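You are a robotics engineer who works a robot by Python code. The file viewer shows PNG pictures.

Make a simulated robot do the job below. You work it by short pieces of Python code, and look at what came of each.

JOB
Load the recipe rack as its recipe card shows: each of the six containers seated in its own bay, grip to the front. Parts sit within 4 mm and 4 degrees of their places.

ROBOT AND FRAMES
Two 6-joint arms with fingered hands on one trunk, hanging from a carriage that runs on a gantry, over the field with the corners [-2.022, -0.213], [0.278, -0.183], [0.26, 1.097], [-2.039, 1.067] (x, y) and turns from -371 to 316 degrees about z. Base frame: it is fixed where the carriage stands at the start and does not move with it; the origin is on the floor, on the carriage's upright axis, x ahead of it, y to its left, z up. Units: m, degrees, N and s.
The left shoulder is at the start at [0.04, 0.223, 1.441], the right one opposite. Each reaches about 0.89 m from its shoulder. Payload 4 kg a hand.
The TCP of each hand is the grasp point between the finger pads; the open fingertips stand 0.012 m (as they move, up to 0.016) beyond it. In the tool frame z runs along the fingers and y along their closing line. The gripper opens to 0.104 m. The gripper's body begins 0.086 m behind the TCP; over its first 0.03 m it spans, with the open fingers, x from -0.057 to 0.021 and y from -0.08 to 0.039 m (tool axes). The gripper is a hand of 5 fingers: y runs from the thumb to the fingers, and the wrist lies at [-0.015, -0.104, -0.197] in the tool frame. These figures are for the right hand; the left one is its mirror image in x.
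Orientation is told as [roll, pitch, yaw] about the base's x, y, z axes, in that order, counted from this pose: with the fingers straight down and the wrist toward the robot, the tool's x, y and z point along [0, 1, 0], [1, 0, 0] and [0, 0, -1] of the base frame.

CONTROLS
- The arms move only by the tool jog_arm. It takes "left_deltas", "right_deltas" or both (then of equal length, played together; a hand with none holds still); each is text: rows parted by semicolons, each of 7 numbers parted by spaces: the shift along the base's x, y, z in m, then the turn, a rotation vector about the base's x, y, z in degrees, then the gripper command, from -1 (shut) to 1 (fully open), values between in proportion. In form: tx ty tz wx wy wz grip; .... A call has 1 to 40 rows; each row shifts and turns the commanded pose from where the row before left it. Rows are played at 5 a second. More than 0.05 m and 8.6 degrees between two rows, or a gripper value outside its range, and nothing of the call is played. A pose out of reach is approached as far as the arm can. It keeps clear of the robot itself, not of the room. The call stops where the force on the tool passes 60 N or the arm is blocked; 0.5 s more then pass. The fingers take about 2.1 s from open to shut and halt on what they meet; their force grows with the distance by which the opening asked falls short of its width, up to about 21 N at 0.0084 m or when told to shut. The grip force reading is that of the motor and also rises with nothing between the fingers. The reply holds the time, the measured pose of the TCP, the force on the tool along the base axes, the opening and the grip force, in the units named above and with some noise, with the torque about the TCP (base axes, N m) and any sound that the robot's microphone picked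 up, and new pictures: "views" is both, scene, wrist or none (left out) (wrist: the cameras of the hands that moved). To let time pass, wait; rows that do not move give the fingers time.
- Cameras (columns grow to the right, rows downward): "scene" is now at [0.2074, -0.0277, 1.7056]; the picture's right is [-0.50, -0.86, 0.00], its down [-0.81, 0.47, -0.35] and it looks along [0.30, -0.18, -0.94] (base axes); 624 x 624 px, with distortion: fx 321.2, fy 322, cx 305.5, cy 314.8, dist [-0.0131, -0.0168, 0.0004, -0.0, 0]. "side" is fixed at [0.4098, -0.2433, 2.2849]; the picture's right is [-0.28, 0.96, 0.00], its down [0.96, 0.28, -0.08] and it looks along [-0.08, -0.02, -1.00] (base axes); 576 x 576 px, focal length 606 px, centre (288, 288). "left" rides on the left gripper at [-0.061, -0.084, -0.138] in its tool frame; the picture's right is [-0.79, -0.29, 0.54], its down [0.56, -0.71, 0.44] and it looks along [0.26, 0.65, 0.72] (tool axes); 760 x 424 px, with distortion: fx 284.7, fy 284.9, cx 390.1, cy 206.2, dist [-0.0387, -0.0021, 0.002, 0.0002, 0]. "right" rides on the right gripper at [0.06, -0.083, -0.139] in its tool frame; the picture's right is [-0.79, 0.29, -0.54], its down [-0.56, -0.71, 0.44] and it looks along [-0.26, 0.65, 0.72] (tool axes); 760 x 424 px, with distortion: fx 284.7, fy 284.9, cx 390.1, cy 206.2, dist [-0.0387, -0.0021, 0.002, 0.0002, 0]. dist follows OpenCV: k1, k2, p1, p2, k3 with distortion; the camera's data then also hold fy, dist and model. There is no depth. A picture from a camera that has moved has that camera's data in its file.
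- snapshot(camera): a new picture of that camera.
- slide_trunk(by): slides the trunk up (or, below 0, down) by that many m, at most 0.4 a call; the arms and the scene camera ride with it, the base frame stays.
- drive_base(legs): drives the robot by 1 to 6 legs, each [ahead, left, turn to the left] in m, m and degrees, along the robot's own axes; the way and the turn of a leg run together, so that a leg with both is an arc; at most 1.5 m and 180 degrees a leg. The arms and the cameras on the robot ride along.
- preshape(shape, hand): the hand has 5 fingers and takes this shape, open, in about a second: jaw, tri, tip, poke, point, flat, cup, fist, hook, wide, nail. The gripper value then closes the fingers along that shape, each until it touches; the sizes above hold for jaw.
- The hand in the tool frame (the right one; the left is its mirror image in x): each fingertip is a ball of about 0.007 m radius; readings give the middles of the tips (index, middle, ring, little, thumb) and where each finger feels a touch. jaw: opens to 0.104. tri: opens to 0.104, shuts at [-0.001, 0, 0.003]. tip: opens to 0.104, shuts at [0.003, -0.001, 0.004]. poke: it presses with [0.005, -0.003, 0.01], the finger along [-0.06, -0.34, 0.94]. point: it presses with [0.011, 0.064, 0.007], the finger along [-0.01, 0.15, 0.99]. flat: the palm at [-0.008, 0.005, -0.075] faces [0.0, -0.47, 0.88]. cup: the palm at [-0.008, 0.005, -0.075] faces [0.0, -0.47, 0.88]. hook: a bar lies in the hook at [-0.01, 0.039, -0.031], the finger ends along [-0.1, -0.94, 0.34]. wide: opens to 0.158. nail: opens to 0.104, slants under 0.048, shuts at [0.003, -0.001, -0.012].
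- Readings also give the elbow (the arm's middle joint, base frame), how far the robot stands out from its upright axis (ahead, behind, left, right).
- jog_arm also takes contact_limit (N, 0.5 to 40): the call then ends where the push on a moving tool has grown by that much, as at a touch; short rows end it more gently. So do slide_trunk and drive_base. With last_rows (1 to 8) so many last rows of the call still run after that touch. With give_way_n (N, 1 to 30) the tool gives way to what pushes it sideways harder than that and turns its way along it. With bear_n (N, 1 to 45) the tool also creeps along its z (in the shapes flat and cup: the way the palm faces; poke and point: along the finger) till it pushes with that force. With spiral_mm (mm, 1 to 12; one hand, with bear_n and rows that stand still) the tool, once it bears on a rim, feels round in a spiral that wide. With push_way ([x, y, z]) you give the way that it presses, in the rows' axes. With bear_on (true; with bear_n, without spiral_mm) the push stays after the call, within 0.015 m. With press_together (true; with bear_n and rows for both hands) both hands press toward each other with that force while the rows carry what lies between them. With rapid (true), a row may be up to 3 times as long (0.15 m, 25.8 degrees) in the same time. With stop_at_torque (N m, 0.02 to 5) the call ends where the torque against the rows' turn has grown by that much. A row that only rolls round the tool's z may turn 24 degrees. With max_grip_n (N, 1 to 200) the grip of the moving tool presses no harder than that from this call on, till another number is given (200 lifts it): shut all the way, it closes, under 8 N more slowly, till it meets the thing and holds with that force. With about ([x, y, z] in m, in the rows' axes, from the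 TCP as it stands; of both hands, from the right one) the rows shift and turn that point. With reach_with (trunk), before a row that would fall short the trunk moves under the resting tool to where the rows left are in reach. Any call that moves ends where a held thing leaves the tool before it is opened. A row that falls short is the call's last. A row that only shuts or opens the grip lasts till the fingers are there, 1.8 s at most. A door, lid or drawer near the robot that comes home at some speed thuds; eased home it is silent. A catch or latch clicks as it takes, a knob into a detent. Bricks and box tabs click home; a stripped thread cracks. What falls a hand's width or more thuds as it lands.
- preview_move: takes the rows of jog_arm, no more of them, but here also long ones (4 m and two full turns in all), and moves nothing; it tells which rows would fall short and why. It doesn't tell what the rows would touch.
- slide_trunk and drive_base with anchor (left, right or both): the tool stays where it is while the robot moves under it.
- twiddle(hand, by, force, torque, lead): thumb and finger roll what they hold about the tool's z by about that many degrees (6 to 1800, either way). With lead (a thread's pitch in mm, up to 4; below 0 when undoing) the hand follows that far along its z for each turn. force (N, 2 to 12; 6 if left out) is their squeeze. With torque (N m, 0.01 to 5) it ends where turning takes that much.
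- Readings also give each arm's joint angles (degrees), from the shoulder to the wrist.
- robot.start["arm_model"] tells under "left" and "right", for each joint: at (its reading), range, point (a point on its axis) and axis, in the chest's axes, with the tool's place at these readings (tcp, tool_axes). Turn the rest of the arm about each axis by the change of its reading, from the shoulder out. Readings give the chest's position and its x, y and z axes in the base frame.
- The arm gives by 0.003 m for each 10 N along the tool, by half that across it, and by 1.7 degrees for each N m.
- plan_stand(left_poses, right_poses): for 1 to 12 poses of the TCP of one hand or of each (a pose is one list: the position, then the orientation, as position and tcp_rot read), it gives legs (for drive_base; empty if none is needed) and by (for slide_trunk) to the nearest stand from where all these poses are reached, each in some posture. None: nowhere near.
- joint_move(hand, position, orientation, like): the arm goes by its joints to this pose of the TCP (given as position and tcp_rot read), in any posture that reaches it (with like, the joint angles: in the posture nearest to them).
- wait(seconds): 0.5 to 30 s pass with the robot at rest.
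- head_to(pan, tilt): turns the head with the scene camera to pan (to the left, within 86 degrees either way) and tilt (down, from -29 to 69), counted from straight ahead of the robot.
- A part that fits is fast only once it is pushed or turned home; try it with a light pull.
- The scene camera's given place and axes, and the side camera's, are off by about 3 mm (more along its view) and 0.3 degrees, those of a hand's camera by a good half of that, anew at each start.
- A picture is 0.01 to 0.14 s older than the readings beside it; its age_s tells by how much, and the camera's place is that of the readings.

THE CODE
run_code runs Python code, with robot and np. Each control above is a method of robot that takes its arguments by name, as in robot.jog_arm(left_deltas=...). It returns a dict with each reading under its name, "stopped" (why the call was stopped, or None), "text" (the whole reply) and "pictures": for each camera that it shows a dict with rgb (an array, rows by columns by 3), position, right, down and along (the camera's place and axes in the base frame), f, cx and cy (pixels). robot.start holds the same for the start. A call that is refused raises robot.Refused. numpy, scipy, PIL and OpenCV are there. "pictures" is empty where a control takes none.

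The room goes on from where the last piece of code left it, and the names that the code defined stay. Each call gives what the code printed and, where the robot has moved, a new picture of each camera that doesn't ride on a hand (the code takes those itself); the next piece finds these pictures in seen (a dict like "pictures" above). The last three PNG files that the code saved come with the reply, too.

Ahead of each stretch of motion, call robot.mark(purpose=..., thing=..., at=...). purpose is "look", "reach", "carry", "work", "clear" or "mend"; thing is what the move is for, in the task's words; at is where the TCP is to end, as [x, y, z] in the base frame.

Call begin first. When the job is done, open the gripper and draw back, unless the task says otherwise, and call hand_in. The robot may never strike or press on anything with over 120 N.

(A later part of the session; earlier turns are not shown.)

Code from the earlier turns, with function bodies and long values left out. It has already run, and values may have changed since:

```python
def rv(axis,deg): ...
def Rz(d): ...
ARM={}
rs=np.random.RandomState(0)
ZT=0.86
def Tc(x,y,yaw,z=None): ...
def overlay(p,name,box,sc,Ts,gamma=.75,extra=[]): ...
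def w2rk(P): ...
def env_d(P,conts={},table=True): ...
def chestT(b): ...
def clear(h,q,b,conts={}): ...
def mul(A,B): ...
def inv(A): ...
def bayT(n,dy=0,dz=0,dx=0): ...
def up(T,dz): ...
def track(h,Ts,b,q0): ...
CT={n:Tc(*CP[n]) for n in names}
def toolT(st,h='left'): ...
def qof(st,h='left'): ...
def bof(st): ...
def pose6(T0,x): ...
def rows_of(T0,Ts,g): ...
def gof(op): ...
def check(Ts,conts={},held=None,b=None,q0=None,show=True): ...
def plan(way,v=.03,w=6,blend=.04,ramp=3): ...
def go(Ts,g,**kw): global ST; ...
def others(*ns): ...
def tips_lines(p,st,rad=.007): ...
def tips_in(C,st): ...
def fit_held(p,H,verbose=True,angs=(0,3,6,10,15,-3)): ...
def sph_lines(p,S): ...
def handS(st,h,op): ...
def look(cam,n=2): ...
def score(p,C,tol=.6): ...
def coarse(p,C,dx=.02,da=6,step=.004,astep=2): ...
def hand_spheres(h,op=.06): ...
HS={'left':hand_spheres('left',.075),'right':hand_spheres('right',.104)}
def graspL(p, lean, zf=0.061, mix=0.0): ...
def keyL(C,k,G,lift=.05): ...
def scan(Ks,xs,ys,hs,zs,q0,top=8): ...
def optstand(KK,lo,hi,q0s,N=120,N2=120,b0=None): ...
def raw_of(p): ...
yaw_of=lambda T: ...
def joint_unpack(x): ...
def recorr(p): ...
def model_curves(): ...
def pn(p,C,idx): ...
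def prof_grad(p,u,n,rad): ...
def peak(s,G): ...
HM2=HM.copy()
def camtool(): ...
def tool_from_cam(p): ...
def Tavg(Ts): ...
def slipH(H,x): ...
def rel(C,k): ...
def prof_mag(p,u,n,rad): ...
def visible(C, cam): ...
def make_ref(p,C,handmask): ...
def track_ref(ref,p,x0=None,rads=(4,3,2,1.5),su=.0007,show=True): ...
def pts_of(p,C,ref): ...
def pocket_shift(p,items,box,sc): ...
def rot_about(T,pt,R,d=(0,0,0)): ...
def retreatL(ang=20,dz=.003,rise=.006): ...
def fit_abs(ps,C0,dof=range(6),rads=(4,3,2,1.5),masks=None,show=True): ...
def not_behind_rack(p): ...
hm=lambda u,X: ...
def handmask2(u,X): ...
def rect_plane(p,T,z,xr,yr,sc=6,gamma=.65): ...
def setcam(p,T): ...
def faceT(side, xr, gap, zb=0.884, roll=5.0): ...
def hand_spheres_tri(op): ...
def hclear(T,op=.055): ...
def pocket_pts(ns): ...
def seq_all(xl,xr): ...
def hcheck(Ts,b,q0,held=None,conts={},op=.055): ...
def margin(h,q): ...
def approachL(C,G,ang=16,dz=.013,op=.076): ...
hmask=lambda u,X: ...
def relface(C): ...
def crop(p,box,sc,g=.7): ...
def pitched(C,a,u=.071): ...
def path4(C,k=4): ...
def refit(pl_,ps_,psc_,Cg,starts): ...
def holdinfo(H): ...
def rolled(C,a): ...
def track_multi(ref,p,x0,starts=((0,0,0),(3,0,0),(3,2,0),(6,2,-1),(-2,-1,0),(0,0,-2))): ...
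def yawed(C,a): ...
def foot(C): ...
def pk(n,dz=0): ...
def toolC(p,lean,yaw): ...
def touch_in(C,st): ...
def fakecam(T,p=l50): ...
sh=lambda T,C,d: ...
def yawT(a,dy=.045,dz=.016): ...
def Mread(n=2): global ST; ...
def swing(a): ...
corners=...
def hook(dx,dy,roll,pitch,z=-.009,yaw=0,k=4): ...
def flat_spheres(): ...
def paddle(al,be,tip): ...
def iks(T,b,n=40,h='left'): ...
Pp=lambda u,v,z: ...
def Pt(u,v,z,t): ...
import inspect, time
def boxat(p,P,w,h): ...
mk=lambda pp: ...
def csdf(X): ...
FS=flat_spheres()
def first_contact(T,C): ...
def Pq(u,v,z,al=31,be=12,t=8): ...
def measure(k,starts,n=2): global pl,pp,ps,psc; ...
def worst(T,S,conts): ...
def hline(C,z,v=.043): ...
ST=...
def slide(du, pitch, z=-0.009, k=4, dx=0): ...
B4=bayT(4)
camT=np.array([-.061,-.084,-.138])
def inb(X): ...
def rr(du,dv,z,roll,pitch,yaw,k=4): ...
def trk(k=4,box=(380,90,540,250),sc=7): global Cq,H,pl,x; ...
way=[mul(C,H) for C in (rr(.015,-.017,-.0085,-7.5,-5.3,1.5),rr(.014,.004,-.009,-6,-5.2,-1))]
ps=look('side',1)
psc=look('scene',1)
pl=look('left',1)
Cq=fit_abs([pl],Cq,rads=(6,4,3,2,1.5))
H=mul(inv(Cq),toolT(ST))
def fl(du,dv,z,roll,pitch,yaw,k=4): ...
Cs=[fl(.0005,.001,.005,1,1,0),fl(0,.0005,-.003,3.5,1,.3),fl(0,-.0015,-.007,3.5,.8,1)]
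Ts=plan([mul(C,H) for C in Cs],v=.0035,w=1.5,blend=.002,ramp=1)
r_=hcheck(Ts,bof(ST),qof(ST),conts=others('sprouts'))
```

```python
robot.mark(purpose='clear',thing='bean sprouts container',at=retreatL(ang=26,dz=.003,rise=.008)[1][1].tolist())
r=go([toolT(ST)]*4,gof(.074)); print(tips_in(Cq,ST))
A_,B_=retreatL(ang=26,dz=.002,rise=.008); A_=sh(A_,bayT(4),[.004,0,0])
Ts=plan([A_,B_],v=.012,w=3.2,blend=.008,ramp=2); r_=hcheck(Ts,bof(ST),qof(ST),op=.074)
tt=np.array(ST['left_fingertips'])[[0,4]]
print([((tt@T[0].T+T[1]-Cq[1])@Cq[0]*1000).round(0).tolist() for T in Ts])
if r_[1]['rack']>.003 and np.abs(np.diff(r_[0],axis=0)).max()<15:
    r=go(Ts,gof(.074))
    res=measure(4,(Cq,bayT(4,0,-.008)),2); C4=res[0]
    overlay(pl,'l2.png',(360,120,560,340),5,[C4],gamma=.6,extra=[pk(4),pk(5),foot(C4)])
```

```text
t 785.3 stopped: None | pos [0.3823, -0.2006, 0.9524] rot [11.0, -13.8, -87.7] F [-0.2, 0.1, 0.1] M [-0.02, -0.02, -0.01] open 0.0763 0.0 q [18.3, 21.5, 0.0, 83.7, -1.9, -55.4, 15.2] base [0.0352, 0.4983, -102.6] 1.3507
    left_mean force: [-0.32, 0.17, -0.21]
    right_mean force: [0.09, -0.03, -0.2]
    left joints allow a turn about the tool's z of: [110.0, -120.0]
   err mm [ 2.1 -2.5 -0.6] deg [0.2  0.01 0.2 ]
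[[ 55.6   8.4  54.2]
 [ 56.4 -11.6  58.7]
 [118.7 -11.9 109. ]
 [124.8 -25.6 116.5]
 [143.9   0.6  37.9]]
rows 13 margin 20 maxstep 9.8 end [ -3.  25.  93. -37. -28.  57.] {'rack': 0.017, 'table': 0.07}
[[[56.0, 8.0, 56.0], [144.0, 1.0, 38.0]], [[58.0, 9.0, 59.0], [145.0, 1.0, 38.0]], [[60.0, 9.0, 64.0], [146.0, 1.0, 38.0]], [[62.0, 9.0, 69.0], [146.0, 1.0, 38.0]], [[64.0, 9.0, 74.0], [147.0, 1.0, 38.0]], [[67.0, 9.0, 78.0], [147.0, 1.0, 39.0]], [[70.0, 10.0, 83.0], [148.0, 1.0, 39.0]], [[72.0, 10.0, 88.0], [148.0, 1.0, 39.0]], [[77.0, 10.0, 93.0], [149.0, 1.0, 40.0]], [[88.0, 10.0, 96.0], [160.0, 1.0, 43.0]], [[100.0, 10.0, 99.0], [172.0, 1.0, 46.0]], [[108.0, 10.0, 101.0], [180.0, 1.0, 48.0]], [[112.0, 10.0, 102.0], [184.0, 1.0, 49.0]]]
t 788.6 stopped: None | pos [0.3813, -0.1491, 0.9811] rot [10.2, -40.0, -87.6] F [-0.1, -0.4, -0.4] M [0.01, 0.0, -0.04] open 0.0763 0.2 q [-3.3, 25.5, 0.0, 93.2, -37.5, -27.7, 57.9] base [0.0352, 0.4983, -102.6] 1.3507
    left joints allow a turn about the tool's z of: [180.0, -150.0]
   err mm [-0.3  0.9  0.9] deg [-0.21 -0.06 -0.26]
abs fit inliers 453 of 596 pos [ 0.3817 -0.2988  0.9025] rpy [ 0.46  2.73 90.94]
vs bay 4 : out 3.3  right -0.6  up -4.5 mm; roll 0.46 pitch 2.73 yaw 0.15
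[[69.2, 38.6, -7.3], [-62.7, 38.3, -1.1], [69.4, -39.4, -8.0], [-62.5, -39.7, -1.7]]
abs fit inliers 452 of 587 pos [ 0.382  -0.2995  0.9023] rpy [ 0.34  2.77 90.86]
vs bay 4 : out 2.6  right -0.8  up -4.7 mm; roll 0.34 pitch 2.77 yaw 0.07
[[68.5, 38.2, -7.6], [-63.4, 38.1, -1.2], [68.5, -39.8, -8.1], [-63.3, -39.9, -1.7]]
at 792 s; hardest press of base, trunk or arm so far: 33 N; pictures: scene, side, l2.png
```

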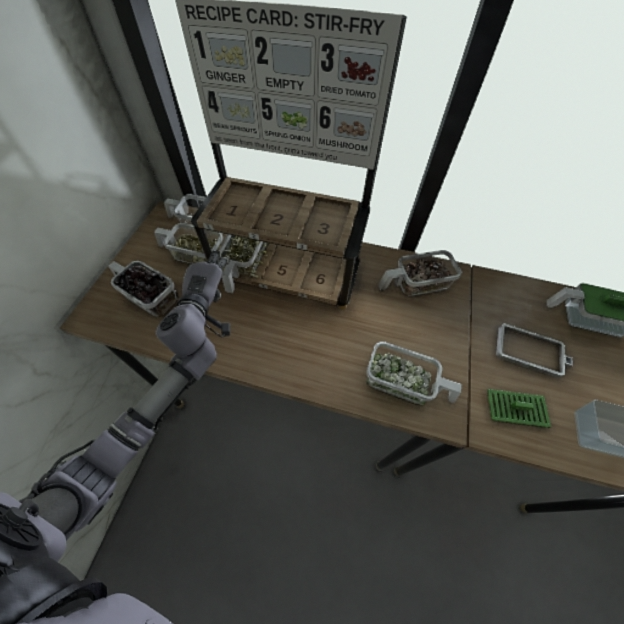

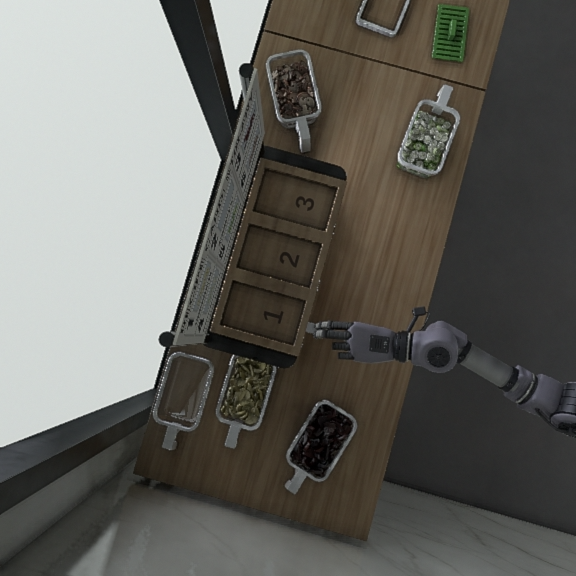

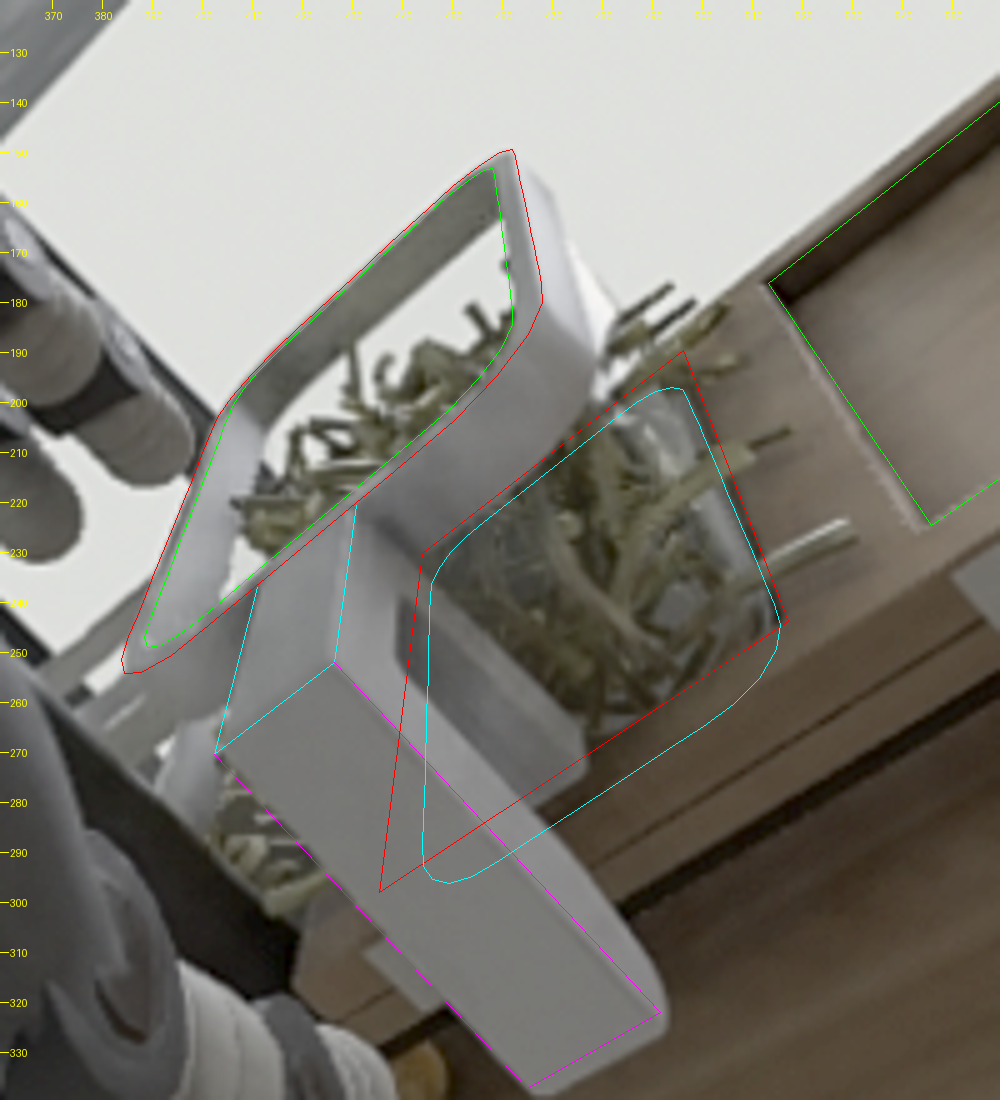

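```python
LT=np.array([.0594,.075,-.036])
def Pb(u,v,z,al=5,be=-27,t=12):
    R,_=paddle(al,be,[0,0,0]); R=rv([1,0,0],-t)@R
    return mul(B4,(R,np.array([u,v,z])-R@LT))
TIPS=np.array([[-0.0153,0.0965,-0.0249],[0.0097,0.1061,-0.0198],[0.0359,0.0978,-0.0233],[0.0593,0.0737,-0.0344],[-0.0405,0.0554,-0.0469]])
for al,be,t in ((5,-27,12),(0,-27,12),(10,-27,12),(5,-33,12),(5,-27,18),(5,-20,15)):
    T=Pb(-.082,.048,.008,al,be,t); W=FS[:,:3]@T[0].T+T[1]; d=csdf((W-C4[1])@C4[0])-FS[:,3]; e=env_d(W)['rack']-FS[:,3]
    print(al,be,t,'cont',[round(d[k*15:k*15+15].min()*1000) for k in range(4)],round(d[60:].min()*1000),'rack',[round(e[k*15:k*15+15].min()*1000) for k in range(4)],(e[-4:]*1000).round(),'tips',inb(TIPS@T[0].T+T[1]).round().tolist(),'wrist',inb(W[-3]),'cam',inb(W[-2]))
```

```text
5 -27 12 cont [12, 5, 7, 7] 31 rack [49, 38, 25, 1] [20. 25. 15. 51.] tips [[-110.0, 52.0, 81.0], [-117.0, 42.0, 57.0], [-107.0, 41.0, 31.0], [-83.0, 50.0, 8.0], [-71.0, 79.0, 105.0]] wrist [148.  115.4  59.8] cam [ 89.4 146.2 127. ]
0 -27 12 cont [10, 3, 6, 7] 30 rack [36, 25, 14, 1] [ 5. 16. 31. 68.] tips [[-103.0, 52.0, 83.0], [-113.0, 42.0, 60.0], [-106.0, 42.0, 33.0], [-83.0, 50.0, 8.0], [-62.0, 78.0, 104.0]] wrist [152.8 111.2  39.9] cam [100.6 143.  111.9]
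10 -27 12 cont [15, 7, 8, 8] 32 rack [58, 48, 26, 1] [34. 36.  1. 36.] tips [[-116.0, 52.0, 79.0], [-121.0, 41.0, 54.0], [-109.0, 41.0, 29.0], [-83.0, 50.0, 8.0], [-80.0, 79.0, 106.0]] wrist [141.5 119.5  79.2] cam [ 76.8 149.2 141.1]
5 -33 12 cont [14, 7, 9, 9] 35 rack [45, 34, 23, 1] [15. 16. 20. 56.] tips [[-108.0, 50.0, 82.0], [-115.0, 39.0, 58.0], [-106.0, 39.0, 32.0], [-83.0, 50.0, 8.0], [-72.0, 81.0, 104.0]] wrist [141.  139.   54.2] cam [ 80.9 164.3 122.4]
5 -27 18 cont [18, 10, 10, 8] 35 rack [43, 32, 21, 1] [13. 20. 26. 61.] tips [[-110.0, 60.0, 80.0], [-117.0, 47.0, 58.0], [-107.0, 44.0, 32.0], [-83.0, 50.0, 7.0], [-71.0, 89.0, 101.0]] wrist [148.  120.5  52.5] cam [ 89.4 158.1 116.1]
5 -20 15 cont [12, 5, 5, 5] 15 rack [51, 40, 26, 1] [23. 32. 14. 51.] tips [[-111.0, 58.0, 80.0], [-119.0, 48.0, 56.0], [-109.0, 45.0, 31.0], [-82.0, 50.0, 8.0], [-70.0, 81.0, 104.0]] wrist [153.   90.1  64.1] cam [ 96.7 130.5 128.2]
at 792 s; hardest press of base, trunk or arm so far: 33 N; pictures: none, as the robot has not moved
```

```python
Cm=CT['mush']; print(Cm[1],np.degrees(np.arctan2(Cm[0][1,0],Cm[0][0,0])))
S=hand_spheres_tri(.08)
for lean in (30,35,40,45):
    G=graspL(21,lean,.058); B,A,Tg=approachL(Cm,G,ang=18,dz=.013,op=.08)
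    print(lean,[worst(T,S,others('sprouts','mush')) for T in (B,A,Tg)],'bay6',worst(mul(bayT(6,0,-.009),G),S,{}),worst(mul(bayT(6,0,.013),G),S,{}),((np.array([[-.009,.034,.003],[.009,.034,.003],[0,-.034,.003]])@G[0].T+G[1])*1000).round().tolist())
```

```text
[-0.143  -0.3929  0.8598] 29.009038017647228
30 [{'rack': -0.028, 'table': 0.036}, {'rack': -0.026, 'table': 0.032, 'onion': 0.045}, {'rack': -0.024, 'table': 0.019, 'onion': 0.047}] bay6 {'rack': 0.011} {'rack': 0.011} [[72.0, 8.0, 53.0], [76.0, -8.0, 61.0], [137.0, 0.0, 32.0]]
35 [{'rack': -0.026, 'table': 0.036}, {'rack': -0.014, 'table': 0.032, 'onion': 0.034}, {'rack': -0.01, 'table': 0.019, 'onion': 0.035}] bay6 {'rack': 0.006} {'rack': 0.006} [[72.0, 8.0, 52.0], [76.0, -7.0, 62.0], [137.0, 0.0, 32.0]]
40 [{'rack': -0.018, 'table': 0.036, 'onion': 0.043}, {'rack': -0.003, 'table': 0.032, 'onion': 0.025}, {'rack': 0.004, 'table': 0.018, 'onion': 0.026}] bay6 {'rack': 0.001} {'rack': 0.001} [[72.0, 7.0, 51.0], [76.0, -7.0, 62.0], [137.0, 0.0, 32.0]]
45 [{'rack': -0.009, 'table': 0.036, 'onion': 0.033}, {'rack': 0.009, 'table': 0.032, 'onion': 0.019}, {'rack': 0.017, 'table': 0.018, 'onion': 0.021}] bay6 {'rack': -0.003} {'rack': -0.003} [[72.0, 7.0, 51.0], [76.0, -6.0, 63.0], [137.0, 0.0, 32.0]]
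at 792 s; hardest press of base, trunk or arm so far: 33 N; pictures: none, as the robot has not moved
```

```python
for lean in (12,30,40,45):
    G=graspL(21,lean,.058); T=mul(bayT(6,0,-.009),G)
    for op in (.055,.08):
        S=hand_spheres_tri(op); d=env_d(S[:,:3]@T[0].T+T[1])['rack']-S[:,3]; print(lean,op,d.argmin()-len(S),d.min().round(3),w2rk(S[d.argmin(),:3]@T[0].T+T[1]).round(3),S[d.argmin()].round(3))
G=graspL(21,43,.058); B,A,Tg=approachL(Cm,G,ang=18,dz=.013,op=.08)
K1=[Pb(.08,.12,.04),Pb(-.082,.08,.012),Pb(-.082,.042,.008)]
K2=[A,Tg,mul(Tc(-.143,-.393,29,ZT+.09),G),mul(Tc(-.10,-.25,55,ZT+.09),G),mul(Tc(.0,-.13,75,ZT+.09),G),mul(bayT(6,.18,.02),G),mul(bayT(6,0,.013),G),mul(bayT(6,0,-.009),G),approachL(bayT(6,0,-.009),G,ang=22)[0]]
b=np.array([-.15,.42,-95,1.35])
print([q.round() for q in iks(K1[1],b)]); print([q.round() for q in iks(Tg,b)])
```

```text
12 0.055 -25 0.03 [[-0.107  0.11   1.029]] [ 0.027  0.027 -0.075  0.016]
12 0.08 -25 0.03 [[-0.107  0.11   1.029]] [ 0.027  0.027 -0.075  0.016]
30 0.055 -55 0.011 [[-0.166  0.103  1.01 ]] [-0.011  0.027 -0.075  0.016]
30 0.08 -55 0.011 [[-0.166  0.103  1.01 ]] [-0.011  0.027 -0.075  0.016]
40 0.055 -55 0.001 [[-0.176  0.099  1.001]] [-0.011  0.027 -0.075  0.016]
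40 0.08 -55 0.001 [[-0.176  0.099  1.001]] [-0.011  0.027 -0.075  0.016]
45 0.055 -55 -0.003 [[-0.18   0.097  0.996]] [-0.011  0.027 -0.075  0.016]
45 0.08 -55 -0.003 [[-0.18   0.097  0.996]] [-0.011  0.027 -0.075  0.016]
[array([ 45.,  23.,  21., 155., -22., -63.])]
[array([ 32.,  -5.,  59.,  35., -27., -85.]), array([ 34.,   1.,  38., -95.,  20.,  46.])]
at 792 s; hardest press of base, trunk or arm so far: 33 N; pictures: none, as the robot has not moved
```

```python
print(ARM['left']['rng'])
out=[]
for xx in (-.25,-.15,-.05,.035):
  for yy in (.3,.4,.498):
    for hd in (-102.6,-85):
      for zz in (1.15,1.25,1.35):
        b=np.array([xx,yy,hd,zz]); Rb,tb=chestT(b); shd=Rb@[.04,.223,0]+tb
        dd=[np.linalg.norm(T[1]+T[0]@[.015,-.1046,-.197]-shd) for T in K1]
        if max(dd)>.65: continue
        for q in iks(K1[1],b,8):
            qs=track('left',K1,b,q)
            if qs is not None: out.append((min(margin('left',q) for q in qs),b,qs))
out.sort(key=lambda o:-o[0])
for m_,b,qs in out[:25]: print(round(m_),b,qs[0].round(),qs[-1].round(),{k:round(v,3) for k,v in clear('left',qs[-1],b,others('sprouts')).items() if v<.05})
```

```text
[[ -66.  170.]
 [ -23.  147.]
 [   2.  144.]
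 [-164.  164.]
 [-115.  115.]
 [-172.  172.]]
21 [ -0.25   0.3  -85.     1.15] [ -8.  43. 121.  -3. -27. 124.] [ 26.  28.  84.  37. -26.  69.] {'rack': 0.003, 'table': -0.023}
19 [  -0.05    0.4  -102.6     1.15] [  1.  13. 125. -21. -46. 107.] [ 21.  24.  86. -12. -26. 111.] {'rack': 0.003, 'table': -0.055}
18 [ -0.15   0.4  -85.     1.15] [ 16.   4. 113.   4. -43.  79.] [ 42.  10.  66.  22. -23.  64.] {'rack': 0.003, 'table': -0.007}
18 [ -0.25   0.4  -85.     1.15] [ 15.  25. 107.  16. -35.  88.] [ 49.  21.  53.  52. -23.  40.] {'rack': 0.003, 'table': 0.031}
13 [ -0.15   0.3  -85.     1.25] [ -8.   7. 119.   2. -26.  84.] [ 20.  13.  82.  23. -16.  67.] {'rack': 0.003, 'table': 0.011}
12 [ -0.15   0.3  -85.     1.15] [ -0.  10. 132.   3. -46.  86.] [ 23.  15.  93.  16. -31.  77.] {'rack': 0.003, 'table': -0.051}
12 [   0.035    0.498 -102.6      1.15 ] [ 20.  -4. 103. -29. -40.  99.] [ 42.  11.  54. -35. -15. 120.] {'rack': 0.003, 'table': -0.024}
11 [  -0.05     0.498 -102.6      1.15 ] [ 16.  13. 105. -18. -40. 105.] [ 42.  19.  55. -11. -14. 102.] {'rack': 0.003, 'table': -0.013}
11 [ -0.25   0.3  -85.     1.25] [-10.  31. 108.  -8. -13. 116.] [ 24.  26.  73.  57. -16.  45.] {'rack': 0.003, 'table': 0.043}
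11 [  -0.15    0.3  -102.6     1.35] [ -32.   41.   98.  -93.  -30. -145.] [   1.   43.   63. -144.  -15.  -93.] {'rack': 0.003, 'table': 0.049}
10 [  -0.15     0.498 -102.6      1.15 ] [ 10.  34. 102. -11. -34. 121.] [ 44.  29.  51.  26. -13.  72.] {'rack': 0.003, 'table': 0.017}
10 [  -0.05    0.3  -102.6     1.25] [-24.  13. 122. -52. -26. 141.] [ -1.  28.  88. -55. -16. 162.] {'rack': 0.003, 'table': -0.01}
10 [   0.035    0.4   -102.6      1.15 ] [  7. -13. 123. -28. -43.  87.] [ 24.  11.  87. -23. -29. 109.] {'rack': 0.003, 'table': -0.065}
10 [  -0.15    0.3  -102.6     1.35] [-34.  49. 120. 123.  40.   1.] [ -2.  41.  83. 117.  12.   3.] {'rack': 0.003, 'table': 0.049}
10 [  -0.15    0.4  -102.6     1.15] [-17.  56. 118. -31. -39. 162.] [ 19.  37.  80.   1. -18. 112.] {'rack': 0.003, 'table': -0.032}
9 [   0.035    0.4   -102.6      1.25 ] [ -2.  -8. 108. -43. -25. 112.] [ 20.  13.  67. -65. -12. 156.] {'rack': 0.003, 'table': -0.012}
9 [   0.035    0.4   -102.6      1.35 ] [ -6.  11. 108. 140.  26. -52.] [ 20.  18.  68. 131.  11. -35.] {'rack': 0.003, 'table': 0.049}
8 [  -0.25    0.3  -102.6     1.35] [-43.  65. 112. 113.  46.  28.] [ 3. 38. 60. 32. 15. 87.] {'rack': 0.003, 'table': 0.047}
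6 [  -0.15    0.3  -102.6     1.25] [ -42.   60.  116.  -66.  -45. -159.] [  -6.   49.   77.  -94.  -11. -137.] {'rack': 0.003, 'table': 0.022}
5 [  -0.05    0.3  -102.6     1.35] [ -25.   19.  102.  -94.  -22. -167.] [   1.   30.   69. -122.  -13. -127.] {'rack': 0.003, 'table': 0.031}
5 [ -0.15   0.3  -85.     1.35] [-10.   5. 104.   4.  -8.  79.] [21. 14. 68. 70. -8. 21.] {'rack': 0.003, 'table': 0.049}
5 [   0.035    0.3   -102.6      1.25 ] [-19.  16. 138. 150.  42. -61.] [  2.  30. 106. 159.  32. -53.] {'rack': 0.003, 'table': 0.032}
4 [  -0.05    0.4  -102.6     1.35] [ -9.  27. 109. 142.  27. -38.] [ 20.  27.  64. 130.   5. -27.] {'rack': 0.003, 'table': 0.049}
4 [ -0.05   0.4  -85.     1.15] [ 15. -19. 114.  -8. -44.  65.] [ 38.  -2.  70.  -0. -23.  77.] {'rack': 0.003, 'table': -0.023}
3 [ -0.05   0.3  -85.     1.25] [ -8. -20. 124.   4. -31.  54.] [ 18.  -1.  85.   3. -17.  74.] {'rack': 0.003, 'table': -0.001}
at 792 s; hardest press of base, trunk or arm so far: 33 N; pictures: none, as the robot has not moved
```

```python
out=[]; HS['left']=FS
t0=time.time()
for i in range(1500):
    b=rs.uniform([-.55,.15,-125,1.2],[.27,.55,-60,1.55]); Rb,tb=chestT(b); shd=Rb@[.04,.223,0]+tb
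    dd=[np.linalg.norm(T[1]+T[0]@[.015,-.1046,-.197]-shd) for T in K1]
    if max(dd)>.65 or min(dd)<.3: continue
    for q in iks(K1[1],b,4):
        qs=track('left',K1,b,q)
        if qs is not None:
            m_=min(margin('left',q) for q in qs)
            if m_>15 and min(clear('left',q,b)['table'] for q in qs)>.02: out.append((m_,b,qs))
    if time.time()-t0>100: break
print(i)
out.sort(key=lambda o:-o[0])
for m_,b,qs in out[:30]: print(round(m_),b.round(2),qs[0].round(),qs[-1].round(),{k:round(v,3) for k,v in clear('left',qs[-1],b,others('sprouts')).items() if v<.05})
```

```text
1499
26 [   0.06    0.23 -113.86    1.44] [ -34.    5.   93. -125.  -37. -144.] [ -13.   21.   69. -119.  -33. -132.] {'rack': 0.001, 'table': 0.026}
26 [   0.14    0.4  -119.21    1.34] [-12.  10. 117. 125.  42. -41.] [  7.  26.  86. 130.  32. -25.] {'rack': 0.001, 'table': 0.048}
26 [  -0.06    0.27 -117.8     1.49] [-36.  17. 102.  79.  40.  22.] [-11.  27.  67.  70.  33.  45.] {'rack': 0.001, 'table': 0.048}
25 [   0.02    0.37 -122.07    1.4 ] [-28.  27. 115. 115.  47.  -9.] [ -7.  36.  81. 112.  32.   8.] {'rack': 0.001, 'table': 0.048}
25 [ -0.28   0.15 -61.34   1.26] [ -4.  19. 119.  50. -31.  51.] [ 27.  10.  77.  67. -33.  23.] {'rack': 0.001, 'table': 0.036}
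24 [   0.03    0.37 -121.09    1.4 ] [-26.  24. 115. 115.  45. -12.] [ -5.  34.  81. 113.  31.   4.] {'rack': 0.001, 'table': 0.048}
23 [  -0.18    0.18 -107.71    1.49] [-43.  22.  96.  61.  40.  47.] [-12.  27.  57.  41.  36.  74.] {'rack': 0.001, 'table': 0.048}
23 [   0.21    0.52 -124.93    1.28] [  9.  17. 104. 136.  50. -47.] [ 29.  28.  65. 134.  29. -32.] {'rack': 0.001, 'table': 0.048}
23 [  -0.06    0.41 -121.66    1.32] [-36.  62. 120. 134.  64.   6.] [ -9.  53.  81. 128.  29.   9.] {'rack': 0.001, 'table': 0.048}
23 [   0.02    0.37 -118.72    1.49] [-19.  15.  95.  91.  35.   6.] [11. 21. 46. 57. 30. 49.] {'rack': 0.001, 'table': 0.048}
23 [  -0.06    0.21 -124.18    1.5 ] [ -43.   19.   78. -117.  -56. -123.] [ -23.   33.   49. -121.  -49. -104.] {'rack': 0.001, 'table': 0.048}
22 [   0.07    0.35 -113.49    1.49] [-14.   2.  92.  79.  28.   4.] [15. 12. 46. 52. 29. 44.] {'rack': 0.001, 'table': 0.048}
22 [   0.07    0.31 -116.66    1.47] [-24.   3. 104.  85.  31.  -0.] [-2. 18. 74. 84. 28. 17.] {'rack': 0.001, 'table': 0.048}
22 [  -0.06    0.16 -109.61    1.47] [ -44.   18.   89. -128.  -45. -125.] [ -21.   30.   65. -129.  -38. -111.] {'rack': 0.001, 'table': 0.047}
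22 [  -0.04    0.4  -121.83    1.38] [-32.  44. 114. 123.  53.   1.] [ -6.  44.  76. 113.  28.  15.] {'rack': 0.001, 'table': 0.048}
22 [  -0.06    0.33 -115.74    1.42] [ -31.   29.   89. -101.  -39. -143.] [  -5.   38.   53. -126.  -29. -109.] {'rack': 0.001, 'table': 0.048}
22 [   0.11    0.33 -111.85    1.48] [ -13.    1.   74. -129.  -34. -144.] [  13.   15.   38. -142.  -34. -118.] {'rack': 0.001, 'table': 0.04}
22 [  -0.25    0.23 -106.33    1.45] [-44.  41.  99.  81.  41.  43.] [-3. 34. 46. 28. 35. 91.] {'rack': 0.001, 'table': 0.043}
22 [  -0.07    0.25 -104.53    1.52] [-25.   6.  90.  49.  27.  40.] [ 8. 14. 40. 26. 36. 72.] {'rack': 0.001, 'table': 0.048}
21 [ -0.26   0.16 -60.62   1.35] [ -6.  12. 108.  67. -27.  25.] [ 29.   9.  59.  92. -30.  -9.] {'rack': 0.001, 'table': 0.048}
21 [  -0.1     0.35 -117.26    1.33] [ -44.   49.  103.  -77.  -50. -149.] [ -15.   51.   65. -101.  -27. -119.] {'rack': 0.001, 'table': 0.039}
21 [   0.15    0.44 -123.84    1.28] [ -8.  23. 122. 136.  56. -43.] [  8.  36.  89. 143.  39. -30.] {'rack': 0.001, 'table': 0.048}
21 [  -0.15    0.35 -118.66    1.43] [-40.  45. 104. 106.  49.  24.] [-6. 39. 57. 68. 27. 59.] {'rack': 0.001, 'table': 0.048}
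21 [  -0.06    0.31 -114.05    1.39] [ -35.   29.   97.  -95.  -39. -150.] [ -11.   39.   64. -113.  -27. -121.] {'rack': 0.001, 'table': 0.037}
21 [  -0.18    0.29 -113.48    1.44] [-43.  41. 105.  96.  45.  29.] [-9. 37. 61. 60. 28. 64.] {'rack': 0.001, 'table': 0.048}
21 [   0.09    0.44 -123.52    1.4 ] [-12.  22. 105. 119.  43. -19.] [ 11.  29.  65. 107.  26.   4.] {'rack': 0.001, 'table': 0.048}
21 [  -0.06    0.16 -109.61    1.47] [-45.   5. 109.  56.  33.  32.] [-24.  23.  88.  73.  30.  35.] {'rack': 0.001, 'table': 0.048}
21 [  -0.01    0.15 -118.83    1.5 ] [-45.  -2. 102.  51.  41.  35.] [-28.  20.  86.  74.  40.  35.] {'rack': 0.001, 'table': 0.048}
20 [  -0.06    0.33 -115.74    1.42] [-33.  31. 113. 108.  42.   3.] [-8. 35. 77. 97. 25. 22.] {'rack': 0.001, 'table': 0.048}
20 [  -0.04    0.23 -103.74    1.45] [ -31.   16.   90. -128.  -31. -132.] [  -5.   26.   61. -142.  -26. -108.] {'rack': 0.001, 'table': 0.048}
at 792 s; hardest press of base, trunk or arm so far: 33 N; pictures: none, as the robot has not moved
```

```python
def Pf(u,v,z,inc,hd,roll):
    # little finger along -u, turned left by hd, dipping by inc; roll 0 = palm to the right, 90 = palm down
    d=np.array([.0144,.055,.039]); d/=np.linalg.norm(d); n=np.array([0,-.471,.882]); n-=d*(n@d); n/=np.linalg.norm(n); Ft=np.c_[d,n,np.cross(d,n)]
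    Fw=np.c_[[-1,0,0],[0,1,0],[0,0,-1]].astype(float); Fw=Rz(hd)@rv([0,1,0],-inc)@rv([1,0,0],-roll)@Fw
    R=Fw@Ft.T; return mul(B4,(R,np.array([u,v,z])-R@LT))
def geo(T):
    W=FS[:,:3]@T[0].T+T[1]; d=csdf((W-C4[1])@C4[0])-FS[:,3]; e=env_d(W)['rack']-FS[:,3]; keep=np.ones(len(W),bool); keep[56:60]=False
    return d[keep].min(),e[keep].min(),int(np.where(keep)[0][e[keep].argmin()])
good=[]
for inc in (8,14,20):
  for hd in (15,22,30,38):
    for roll in (15,30,45,60):
        T=Pf(-.082,.044,.008,inc,hd,roll); a,e,i=geo(T)
        if a>0 and e>.002: good.append((inc,hd,roll)); print(inc,hd,roll,round(a*1000),round(e*1000),i,inb(T[0]@[.015,-.1046,-.197]+T[1]).round(),inb(T[0]@camT+T[1]).round(),end=' | \n')
```

```text
14 22 15 3 8 55 [147. 106.  68.] [ 79. 142. 129.] | 
14 22 30 6 8 55 [145. 107.  75.] [ 75. 160. 119.] | 
14 22 45 6 8 55 [143. 109.  82.] [ 72. 174. 105.] | 
14 22 60 6 8 55 [140. 113.  87.] [ 73. 185.  88.] | 
14 30 15 6 8 55 [136. 138.  68.] [ 64. 164. 129.] | 
14 30 30 11 8 55 [134. 138.  75.] [ 57. 180. 119.] | 
14 30 45 11 8 55 [131. 140.  82.] [ 53. 194. 105.] | 
14 30 60 11 8 55 [128. 143.  87.] [ 52. 205.  88.] | 
14 38 15 9 8 55 [121. 167.  68.] [ 46. 183. 129.] | 
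14 38 30 15 8 55 [119. 167.  75.] [ 37. 198. 119.] | 
14 38 45 15 8 55 [116. 169.  82.] [ 31. 212. 105.] | 
14 38 60 15 8 55 [112. 172.  87.] [ 28. 222.  88.] | 
20 22 45 5 12 55 [134. 106. 106.] [ 62. 170. 124.] | 
20 22 60 5 8 67 [131. 110. 111.] [ 64. 182. 108.] | 
20 30 45 10 8 67 [124. 135. 106.] [ 43. 189. 124.] | 
20 38 45 14 2 67 [109. 163. 106.] [ 22. 205. 124.] |
at 792 s; hardest press of base, trunk or arm so far: 33 N; pictures: none, as the robot has not moved
```

```python
out=[]; t0=time.time(); b0=bof(ST); q0=qof(ST)
cands=[(14,22,45),(14,22,60),(14,30,30),(14,30,45),(14,30,60),(20,30,45),(20,22,60),(17,27,70)]
for i in range(4000):
    b=rs.uniform([-.2,.2,-125,1.2],[.27,.55,-75,1.45]); g=cands[rs.randint(len(cands))]
    K=[Pf(.09,.12,.035,*g),Pf(-.082,.08,.012,*g),Pf(-.082,.042,.008,*g)]
    Rb,tb=chestT(b); shd=Rb@[.04,.223,0]+tb
    dd=[np.linalg.norm(T[1]+T[0]@[.015,-.1046,-.197]-shd) for T in K]
    if max(dd)>.65 or min(dd)<.3: continue
    qs=track('left',K,b,np.array([10,5,80,-70,-40,100.]))
    if qs is not None:
        m_=min(margin('left',q) for q in qs)
        if m_>15 and min(clear('left',q,b)['table'] for q in qs)>.02: out.append((m_,b,qs,g))
    if time.time()-t0>100: break
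print(i)
out.sort(key=lambda o:-o[0])
for m_,b,qs,g in out[:25]: print(round(m_),g,b.round(2),qs[0].round(),qs[-1].round(),{k:round(v,3) for k,v in clear('left',qs[-1],b,others('sprouts')).items() if v<.05})
```

```text
3999
32 (17, 27, 70) [  -0.06    0.48 -105.34    1.2 ] [ 12.  14. 109. -12. -65.  52.] [ 39.  21.  58.  -2. -40.  45.] {'rack': 0.001, 'table': 0.032}
31 (20, 22, 60) [  -0.18    0.45 -102.56    1.21] [ -5.  47. 113.  11. -49.  77.] [ 35.  34.  61.  30. -39.  32.] {'rack': 0.001, 'table': 0.048}
31 (20, 30, 45) [   0.05    0.34 -124.27    1.35] [-28.  10. 113. -54. -48. 125.] [-12.  33.  85. -39. -38. 136.] {'rack': 0.001, 'table': 0.046}
31 (20, 22, 60) [  -0.14    0.45 -101.52    1.22] [  2.  31. 112.   7. -55.  65.] [ 36.  28.  61.  23. -38.  35.] {'rack': 0.001, 'table': 0.048}
30 (14, 30, 60) [   0.06    0.41 -122.83    1.31] [-13.  10. 109. -47. -53.  97.] [  5.  28.  75. -34. -38. 106.] {'rack': 0.001, 'table': 0.03}
30 (14, 30, 60) [   0.04    0.41 -122.81    1.29] [-16.  17. 114. -40. -57.  98.] [  2.  33.  79. -28. -40. 104.] {'rack': 0.001, 'table': 0.03}
30 (17, 27, 70) [ -0.13   0.41 -97.94   1.24] [  2.  17. 114.  -6. -59.  50.] [ 31.  20.  67.   6. -39.  38.] {'rack': 0.001, 'table': 0.039}
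30 (20, 22, 60) [ -0.15   0.39 -91.71   1.25] [  4.  15. 114.   7. -57.  46.] [ 35.  17.  65.  20. -40.  29.] {'rack': 0.001, 'table': 0.048}
29 (17, 27, 70) [   0.09    0.54 -122.      1.24] [ 12.  16.  99. -25. -65.  70.] [ 36.  26.  50. -16. -36.  68.] {'rack': 0.001, 'table': 0.048}
29 (20, 22, 60) [   0.11    0.43 -122.03    1.28] [ -6.   7. 115. -30. -59.  77.] [ 10.  27.  83. -13. -43.  82.] {'rack': 0.001, 'table': 0.04}
29 (20, 22, 60) [  -0.03    0.47 -101.86    1.22] [ 14.   6. 109.  -9. -63.  50.] [ 40.  15.  60.   4. -40.  44.] {'rack': 0.001, 'table': 0.046}
29 (20, 30, 45) [   0.01    0.48 -121.23    1.25] [ -6.  28. 112. -25. -61. 109.] [ 17.  35.  70. -14. -36. 103.] {'rack': 0.001, 'table': 0.042}
28 (20, 22, 60) [   0.1     0.49 -122.6     1.29] [ -1.  14. 106. -26. -57.  81.] [ 19.  28.  67. -11. -36.  79.] {'rack': 0.001, 'table': 0.048}
28 (20, 22, 60) [ -0.09   0.46 -99.65   1.24] [ 10.  15. 108.  -0. -58.  53.] [ 41.  19.  54.  14. -35.  35.] {'rack': 0.001, 'table': 0.048}
28 (14, 30, 60) [   0.02    0.45 -122.04    1.28] [-12.  22. 110. -36. -57.  98.] [  9.  33.  71. -26. -35. 100.] {'rack': 0.001, 'table': 0.031}
28 (20, 22, 60) [ -0.14   0.34 -88.59   1.31] [ -4.   9. 113.   5. -48.  40.] [ 27.  13.  68.  20. -35.  27.] {'rack': 0.001, 'table': 0.048}
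28 (17, 27, 70) [ -0.14   0.37 -89.42   1.26] [  4.   5. 112.  -5. -56.  35.] [ 33.  11.  64.   5. -37.  29.] {'rack': 0.001, 'table': 0.048}
28 (14, 30, 60) [   0.08    0.39 -123.44    1.35] [-16.   6. 103. -56. -48. 106.] [  2.  25.  71. -45. -35. 116.] {'rack': 0.001, 'table': 0.027}
28 (17, 27, 70) [  -0.19    0.43 -104.23    1.23] [-11.  46. 111.  -0. -49.  78.] [ 30.  34.  61.  18. -35.  37.] {'rack': 0.001, 'table': 0.048}
27 (14, 30, 60) [  -0.      0.31 -123.37    1.38] [-36.  14. 108. -63. -45. 126.] [-18.  34.  80. -50. -34. 135.] {'rack': 0.001, 'table': 0.028}
27 (17, 27, 70) [  -0.07    0.51 -116.39    1.23] [ -6.  40. 108.  -8. -59.  82.] [ 29.  36.  57.   5. -34.  55.] {'rack': 0.001, 'table': 0.048}
27 (20, 22, 60) [  -0.03    0.42 -100.85    1.24] [  5.   4. 116. -10. -61.  50.] [ 29.  16.  74.   4. -43.  47.] {'rack': 0.001, 'table': 0.034}
27 (17, 27, 70) [  -0.11    0.45 -111.38    1.26] [-14.  40. 112. -10. -54.  84.] [ 21.  35.  66.   6. -34.  55.] {'rack': 0.001, 'table': 0.048}
27 (14, 22, 60) [   0.14    0.47 -123.89    1.28] [ -2.   7. 105. -39. -52.  83.] [ 17.  25.  69. -26. -34.  90.] {'rack': 0.001, 'table': 0.031}
27 (17, 27, 70) [ -0.15   0.33 -87.54   1.3 ] [ -3.   5. 112.  -4. -49.  35.] [ 27.  11.  67.   7. -34.  28.] {'rack': 0.001, 'table': 0.048}
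at 792 s; hardest press of base, trunk or arm so far: 33 N; pictures: none, as the robot has not moved
```

```python
def graspY(p,lean,yaw,zf=.058):
    G=graspL(p,lean,zf); return rot_about(G,np.array([.14,0,.03]),Rz(yaw))
def which(T,S):
    d=env_d(S[:,:3]@T[0].T+T[1])['rack']-S[:,3]; return round(float(d.min())*1000),int(d.argmin()-len(S))
S8=hand_spheres_tri(.08); S5=hand_spheres_tri(.055)
for lean in (15,20,25,30,35):
  for yaw in (0,8,12,16):
    G=graspY(21,lean,yaw); Tg=mul(Cm,G)
    print(lean,yaw,'pick',which(Tg,S8),which(up(Tg,.03),S8),which(up(Tg,.09),S8),worst(Tg,S8,others('sprouts','mush')).get('onion'),'bay6',which(mul(bayT(6,0,-.009),G),S5),which(mul(bayT(6,0,.013),G),S5),'if aligned',which(mul(bayT(6,0,0),graspL(21,lean,.058)),S5))
```

```text
15 0 pick (-56, -7) (-56, -7) (-14, -7) None bay6 (28, -55) (12, -25) if aligned (22, -25)
15 8 pick (-52, -7) (-55, -7) (-10, -7) None bay6 (30, -25) (12, -25) if aligned (22, -25)
15 12 pick (-46, -7) (-50, -7) (-6, -7) None bay6 (30, -25) (13, -40) if aligned (22, -25)
15 16 pick (-41, -7) (-45, -7) (0, -7) None bay6 (31, -25) (12, -40) if aligned (22, -25)
20 0 pick (-51, -7) (-55, -7) (-15, -7) None bay6 (22, -55) (11, -25) if aligned (22, -25)
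20 8 pick (-39, -7) (-43, -7) (-6, -7) None bay6 (25, -55) (12, -25) if aligned (22, -25)
20 12 pick (-33, -7) (-37, -7) (1, -7) None bay6 (27, -55) (12, -25) if aligned (22, -25)
20 16 pick (-25, -7) (-29, -7) (7, -7) None bay6 (28, -56) (12, -25) if aligned (22, -25)
25 0 pick (-37, -7) (-41, -7) (-13, -7) None bay6 (17, -55) (12, -25) if aligned (17, -55)
25 8 pick (-25, -7) (-29, -7) (2, -7) None bay6 (19, -55) (11, -25) if aligned (17, -55)
25 12 pick (-17, -7) (-21, -7) (7, -7) None bay6 (21, -55) (11, -25) if aligned (17, -55)
25 16 pick (-9, -7) (-13, -7) (12, -7) None bay6 (21, -56) (11, -25) if aligned (17, -55)
30 0 pick (-24, -7) (-27, -7) (-5, -7) 0.047 bay6 (11, -55) (11, -55) if aligned (11, -55)
30 8 pick (-10, -7) (-14, -7) (6, -7) 0.041 bay6 (13, -55) (11, -25) if aligned (11, -55)
30 12 pick (-2, -7) (-5, -7) (12, -7) 0.041 bay6 (15, -56) (10, -25) if aligned (11, -55)
30 16 pick (7, -7) (4, -7) (19, -7) 0.044 bay6 (14, -56) (10, -25) if aligned (11, -55)
35 0 pick (-10, -7) (-12, -7) (1, -7) 0.035 bay6 (6, -55) (6, -55) if aligned (6, -55)
35 8 pick (5, -7) (3, -7) (13, -7) 0.032 bay6 (7, -55) (7, -55) if aligned (6, -55)
35 12 pick (14, -7) (11, -7) (20, -7) 0.034 bay6 (8, -56) (8, -56) if aligned (6, -55)
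35 16 pick (22, -7) (20, -7) (28, -7) 0.037 bay6 (8, -56) (8, -56) if aligned (6, -55)
at 792 s; hardest press of base, trunk or arm so far: 33 N; pictures: none, as the robot has not moved
```

```python
GM=graspY(21,32,13); Tg=mul(Cm,GM); gP=(16,26,58)
K1=[Pf(.09,.12,.035,*gP),Pf(-.082,.08,.012,*gP),Pf(-.082,.042,.008,*gP)]
K2=[up(Tg,.06),Tg,mul(Tc(-.15,-.36,38,ZT+.05),GM),mul(Tc(-.11,-.25,55,ZT+.09),GM),mul(Tc(.01,-.13,75,ZT+.09),GM),mul(bayT(6,.185,.02),GM),mul(bayT(6,0,.013),GM),mul(bayT(6,0,-.009),GM),approachL(bayT(6,0,-.009),GM,ang=22)[0]]
out=[]; t0=time.time()
for i in range(1500):
    b=rs.uniform([-.3,.3,-115,1.2],[.05,.55,-80,1.3])
    Rb,tb=chestT(b); shd=Rb@[.04,.223,0]+tb
    dd=[np.linalg.norm(T[1]+T[0]@[.015,-.1046,-.197]-shd) for T in K1]
    if max(dd)>.65 or min(dd)<.3: continue
    qs=track('left',K1,b,np.array([5,15,110,0,-55,50.]))
    if qs is None: continue
    m_=min(margin('left',q) for q in qs)
    if m_<22 or min(clear('left',q,b)['table'] for q in qs)<.02: continue
    for zz in (b[3],1.33,1.42):
        b2=np.r_[b[:3],zz]; q2=track('left',K2,b2,np.array([10,10,80,0,-40,-40.]))
        if q2 is not None and min(clear('left',q,b2)['table'] for q in q2)>.0: out.append((min(m_,min(margin('left',q) for q in q2)),m_,b,b2,qs,q2))
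    if time.time()-t0>100: break
out.sort(key=lambda o:-o[0]); print(i,len(out))
for m,m_,b,b2,qs,q2 in out[:12]: print(round(m),round(m_),b.round(2),b2[3].round(2),qs[-1].round(),q2[1].round(),q2[5].round(),q2[-2].round())
```

```text
1499 47
16 23 [ -0.29   0.37 -95.76   1.23] 1.42 [ 32.  36.  59.  41. -30.  24.] [ 25.   9.  61.  47. -27. -77.] [-29.  19. 111. -50. -54.  50.] [  4.  13.  77. -50. -45.  43.]
15 24 [  -0.22    0.41 -102.35    1.22] 1.42 [ 26.  38.  65.  28. -30.  42.] [ 27.   8.  57.  39. -22. -68.] [-27.  12. 111. -54. -59.  49.] [  5.  12.  76. -53. -51.  47.]
14 24 [  -0.21    0.44 -102.39    1.21] 1.42 [ 35.  34.  57.  27. -30.  37.] [ 37.   7.  42.  48. -18. -79.] [-20.   8. 107. -55. -58.  44.] [ 12.  10.  69. -56. -50.  48.]
13 23 [ -0.23   0.43 -99.15   1.23] 1.42 [ 38.  32.  52.  33. -29.  27.] [ 36.   7.  44.  50. -21. -82.] [-20.  10. 107. -53. -56.  43.] [ 11.  10.  69. -55. -47.  46.]
12 24 [  -0.16    0.44 -108.4     1.22] 1.42 [ 23.  39.  67.  17. -30.  56.] [ 31.   8.  49.  31. -16. -60.] [-22.   6. 109. -59. -63.  48.] [  8.  11.  73. -55. -56.  51.]
12 23 [  -0.16    0.45 -108.61    1.23] 1.42 [ 25.  37.  63.  17. -29.  54.] [ 34.   8.  44.  34. -15. -63.] [-21.   5. 108. -59. -63.  47.] [ 10.  11.  71. -56. -56.  51.]
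11 25 [ -0.21   0.44 -99.25   1.21] 1.42 [ 41.  30.  52.  27. -31.  31.] [ 42.   5.  33.  57. -18. -91.] [-17.   6. 105. -55. -55.  41.] [ 15.   7.  65. -58. -48.  48.]
11 23 [  -0.16    0.47 -110.67    1.21] 1.33 [ 27.  40.  61.  19. -29.  53.] [ 30.  11.  63.  19. -28. -43.] [-17.  11. 123. -49. -77.  34.] [ 11.  16.  86. -44. -67.  38.]
11 23 [  -0.16    0.47 -110.67    1.21] 1.42 [ 27.  40.  61.  19. -29.  53.] [ 36.  11.  40.  42. -14. -68.] [-20.   9. 107. -56. -66.  49.] [ 10.  14.  69. -53. -56.  53.]
9 23 [ -0.23   0.43 -99.15   1.23] 1.33 [ 38.  32.  52.  33. -29.  27.] [ 31.   6.  66.  28. -34. -58.] [-18.  12. 123. -44. -68.  28.] [ 12.  11.  86. -44. -59.  29.]
9 26 [ -0.28   0.39 -89.59   1.21] 1.42 [ 49.  26.  43.  39. -32.  11.] [ 40.   3.  39.  58. -25. -96.] [-18.   9. 106. -49. -48.  36.] [ 14.   6.  66. -57. -40.  41.]
9 24 [  -0.22    0.41 -102.35    1.22] 1.33 [ 26.  38.  65.  28. -30.  42.] [ 24.   9.  75.  25. -35. -51.] [-25.  15. 127. -45. -71.  34.] [  6.  14.  93. -42. -63.  32.]
at 792 s; hardest press of base, trunk or arm so far: 33 N; pictures: none, as the robot has not moved
```

```python
out=[]; t0=time.time(); HS['left']=FS
cands=[(16,26,58),(18,26,65),(17,27,70),(16,30,60),(18,30,55)]
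for g in cands: print(g,geo(Pf(-.080,.044,.0075,*g)))
for i in range(3000):
    b=rs.uniform([-.3,.15,-125,1.3507],[.1,.5,-75,1.3507]); g=cands[rs.randint(len(cands))]
    K=[Pf(.10,.125,.035,*g),Pf(-.080,.08,.012,*g),Pf(-.080,.042,.008,*g)]
    Rb,tb=chestT(b); shd=Rb@[.04,.223,0]+tb
    dd=[np.linalg.norm(T[1]+T[0]@[.015,-.1046,-.197]-shd) for T in K]
    if max(dd)>.65 or min(dd)<.3: continue
    qs=track('left',K,b,np.array([0,10,100,-30,-45,70.]))
    if qs is not None:
        m_=min(margin('left',q) for q in qs)
        if m_>18 and min(clear('left',q,b)['table'] for q in qs)>.02: out.append((m_,b,qs,g))
    if time.time()-t0>60: break
out.sort(key=lambda o:-o[0])
for m_,b,qs,g in out[:20]: print(round(m_),g,b.round(2),qs[0].round(),qs[-1].round())
HS['left']=S5
o=optstand([K2],[-.4,.25,-115,1.3],[.05,.6,-70,1.45],[[10,10,80,0,-40,-40.]],150,150); print(o[0],o[1],o[2][0].round())
```

```text
(16, 26, 58) (np.float64(0.008433114163796343), np.float64(0.009132240969202177), 55)
(18, 26, 65) (np.float64(0.008171298739769697), np.float64(0.010443909430875253), 55)
(17, 27, 70) (np.float64(0.008906023090654788), np.float64(0.00979163783941217), 55)
(16, 30, 60) (np.float64(0.010769946614161474), np.float64(0.009133025212308965), 55)
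(18, 30, 55) (np.float64(0.010465323193635578), np.float64(0.010440326494755903), 55)
30 (17, 27, 70) [   0.03    0.35 -122.5     1.35] [-28.  10. 114. -46. -50.  93.] [-10.  32.  84. -28. -38. 100.]
29 (16, 30, 60) [  -0.01    0.32 -122.64    1.35] [-36.  15. 115. -54. -48. 117.] [-18.  37.  86. -38. -37. 126.]
29 (16, 30, 60) [   0.05    0.35 -123.85    1.35] [-25.   6. 111. -55. -49. 106.] [ -7.  29.  82. -38. -39. 116.]
28 (18, 30, 55) [   0.03    0.37 -123.65    1.35] [-26.  13. 112. -49. -50. 114.] [ -7.  33.  79. -35. -36. 122.]
28 (18, 30, 55) [  -0.      0.32 -119.64    1.35] [-32.  11. 115. -52. -45. 113.] [-12.  32.  86. -35. -35. 121.]
28 (16, 30, 60) [  -0.01    0.3  -121.09    1.35] [-36.  12. 116. -56. -46. 115.] [-18.  35.  88. -39. -37. 124.]
28 (17, 27, 70) [   0.03    0.37 -117.69    1.35] [-20.   5. 110. -43. -47.  82.] [  1.  25.  78. -27. -35.  87.]
28 (16, 30, 60) [  -0.03    0.3  -119.03    1.35] [-36.  14. 116. -55. -45. 115.] [-17.  35.  87. -38. -35. 122.]
28 (17, 27, 70) [   0.03    0.33 -123.31    1.35] [-31.   7. 116. -49. -49.  94.] [-15.  33.  89. -30. -40. 104.]
27 (18, 30, 55) [   0.07    0.36 -124.63    1.35] [-23.   4. 111. -54. -49. 109.] [ -6.  28.  82. -37. -40. 119.]
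27 (17, 27, 70) [  -0.02    0.32 -120.08    1.35] [-36.  15. 117. -46. -47.  99.] [-16.  36.  87. -28. -36. 105.]
27 (18, 30, 55) [  -0.03    0.32 -121.49    1.35] [-38.  22. 116. -51. -48. 126.] [-18.  40.  85. -37. -34. 133.]
27 (17, 27, 70) [  -0.03    0.31 -116.54    1.35] [-35.  14. 117. -45. -44.  95.] [-13.  33.  87. -27. -34.  98.]
27 (17, 27, 70) [   0.04    0.33 -121.37    1.35] [-29.   4. 115. -49. -47.  89.] [-11.  29.  88. -30. -40.  98.]
27 (16, 30, 60) [   0.02    0.38 -122.01    1.35] [-22.  12. 108. -49. -49. 106.] [ -2.  30.  75. -36. -33. 114.]
27 (18, 26, 65) [   0.02    0.32 -120.73    1.35] [-33.   9. 117. -47. -45.  97.] [-14.  33.  89. -29. -36. 106.]
26 (18, 30, 55) [   0.03    0.3  -122.38    1.35] [-33.   3. 117. -58. -45. 113.] [-16.  31.  91. -38. -41. 124.]
26 (18, 30, 55) [   0.04    0.39 -121.11    1.35] [-18.   9. 108. -48. -48. 106.] [  2.  28.  73. -34. -33. 113.]
26 (17, 27, 70) [  -0.04    0.3  -111.02    1.35] [-30.   7. 116. -41. -40.  81.] [ -6.  26.  86. -23. -33.  83.]
26 (18, 30, 55) [   0.01    0.34 -115.87    1.35] [-23.   5. 112. -49. -43. 102.] [ -2.  25.  80. -34. -33. 108.]
21.873074235451995 [  -0.2301    0.5097 -104.3641    1.3106] [[ 44.  13.  55.  30. -37. -55.]
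 [ 46.  12.  42.  39. -28. -67.]
 [ 33.   7.  69.   6. -38. -32.]
 [ 15.  -1. 102. -23. -55. -11.]
 [ -3.   1. 122. -39. -66.   6.]
 [ -9.  21. 117. -37. -76.  31.]
 [ 23.  17.  76. -39. -61.  29.]
 [ 22.  17.  73. -41. -58.  33.]
 [  6.  20.  88. -58. -52.  61.]]
at 792 s; hardest press of base, trunk or arm so far: 33 N; pictures: none, as the robot has not moved
```

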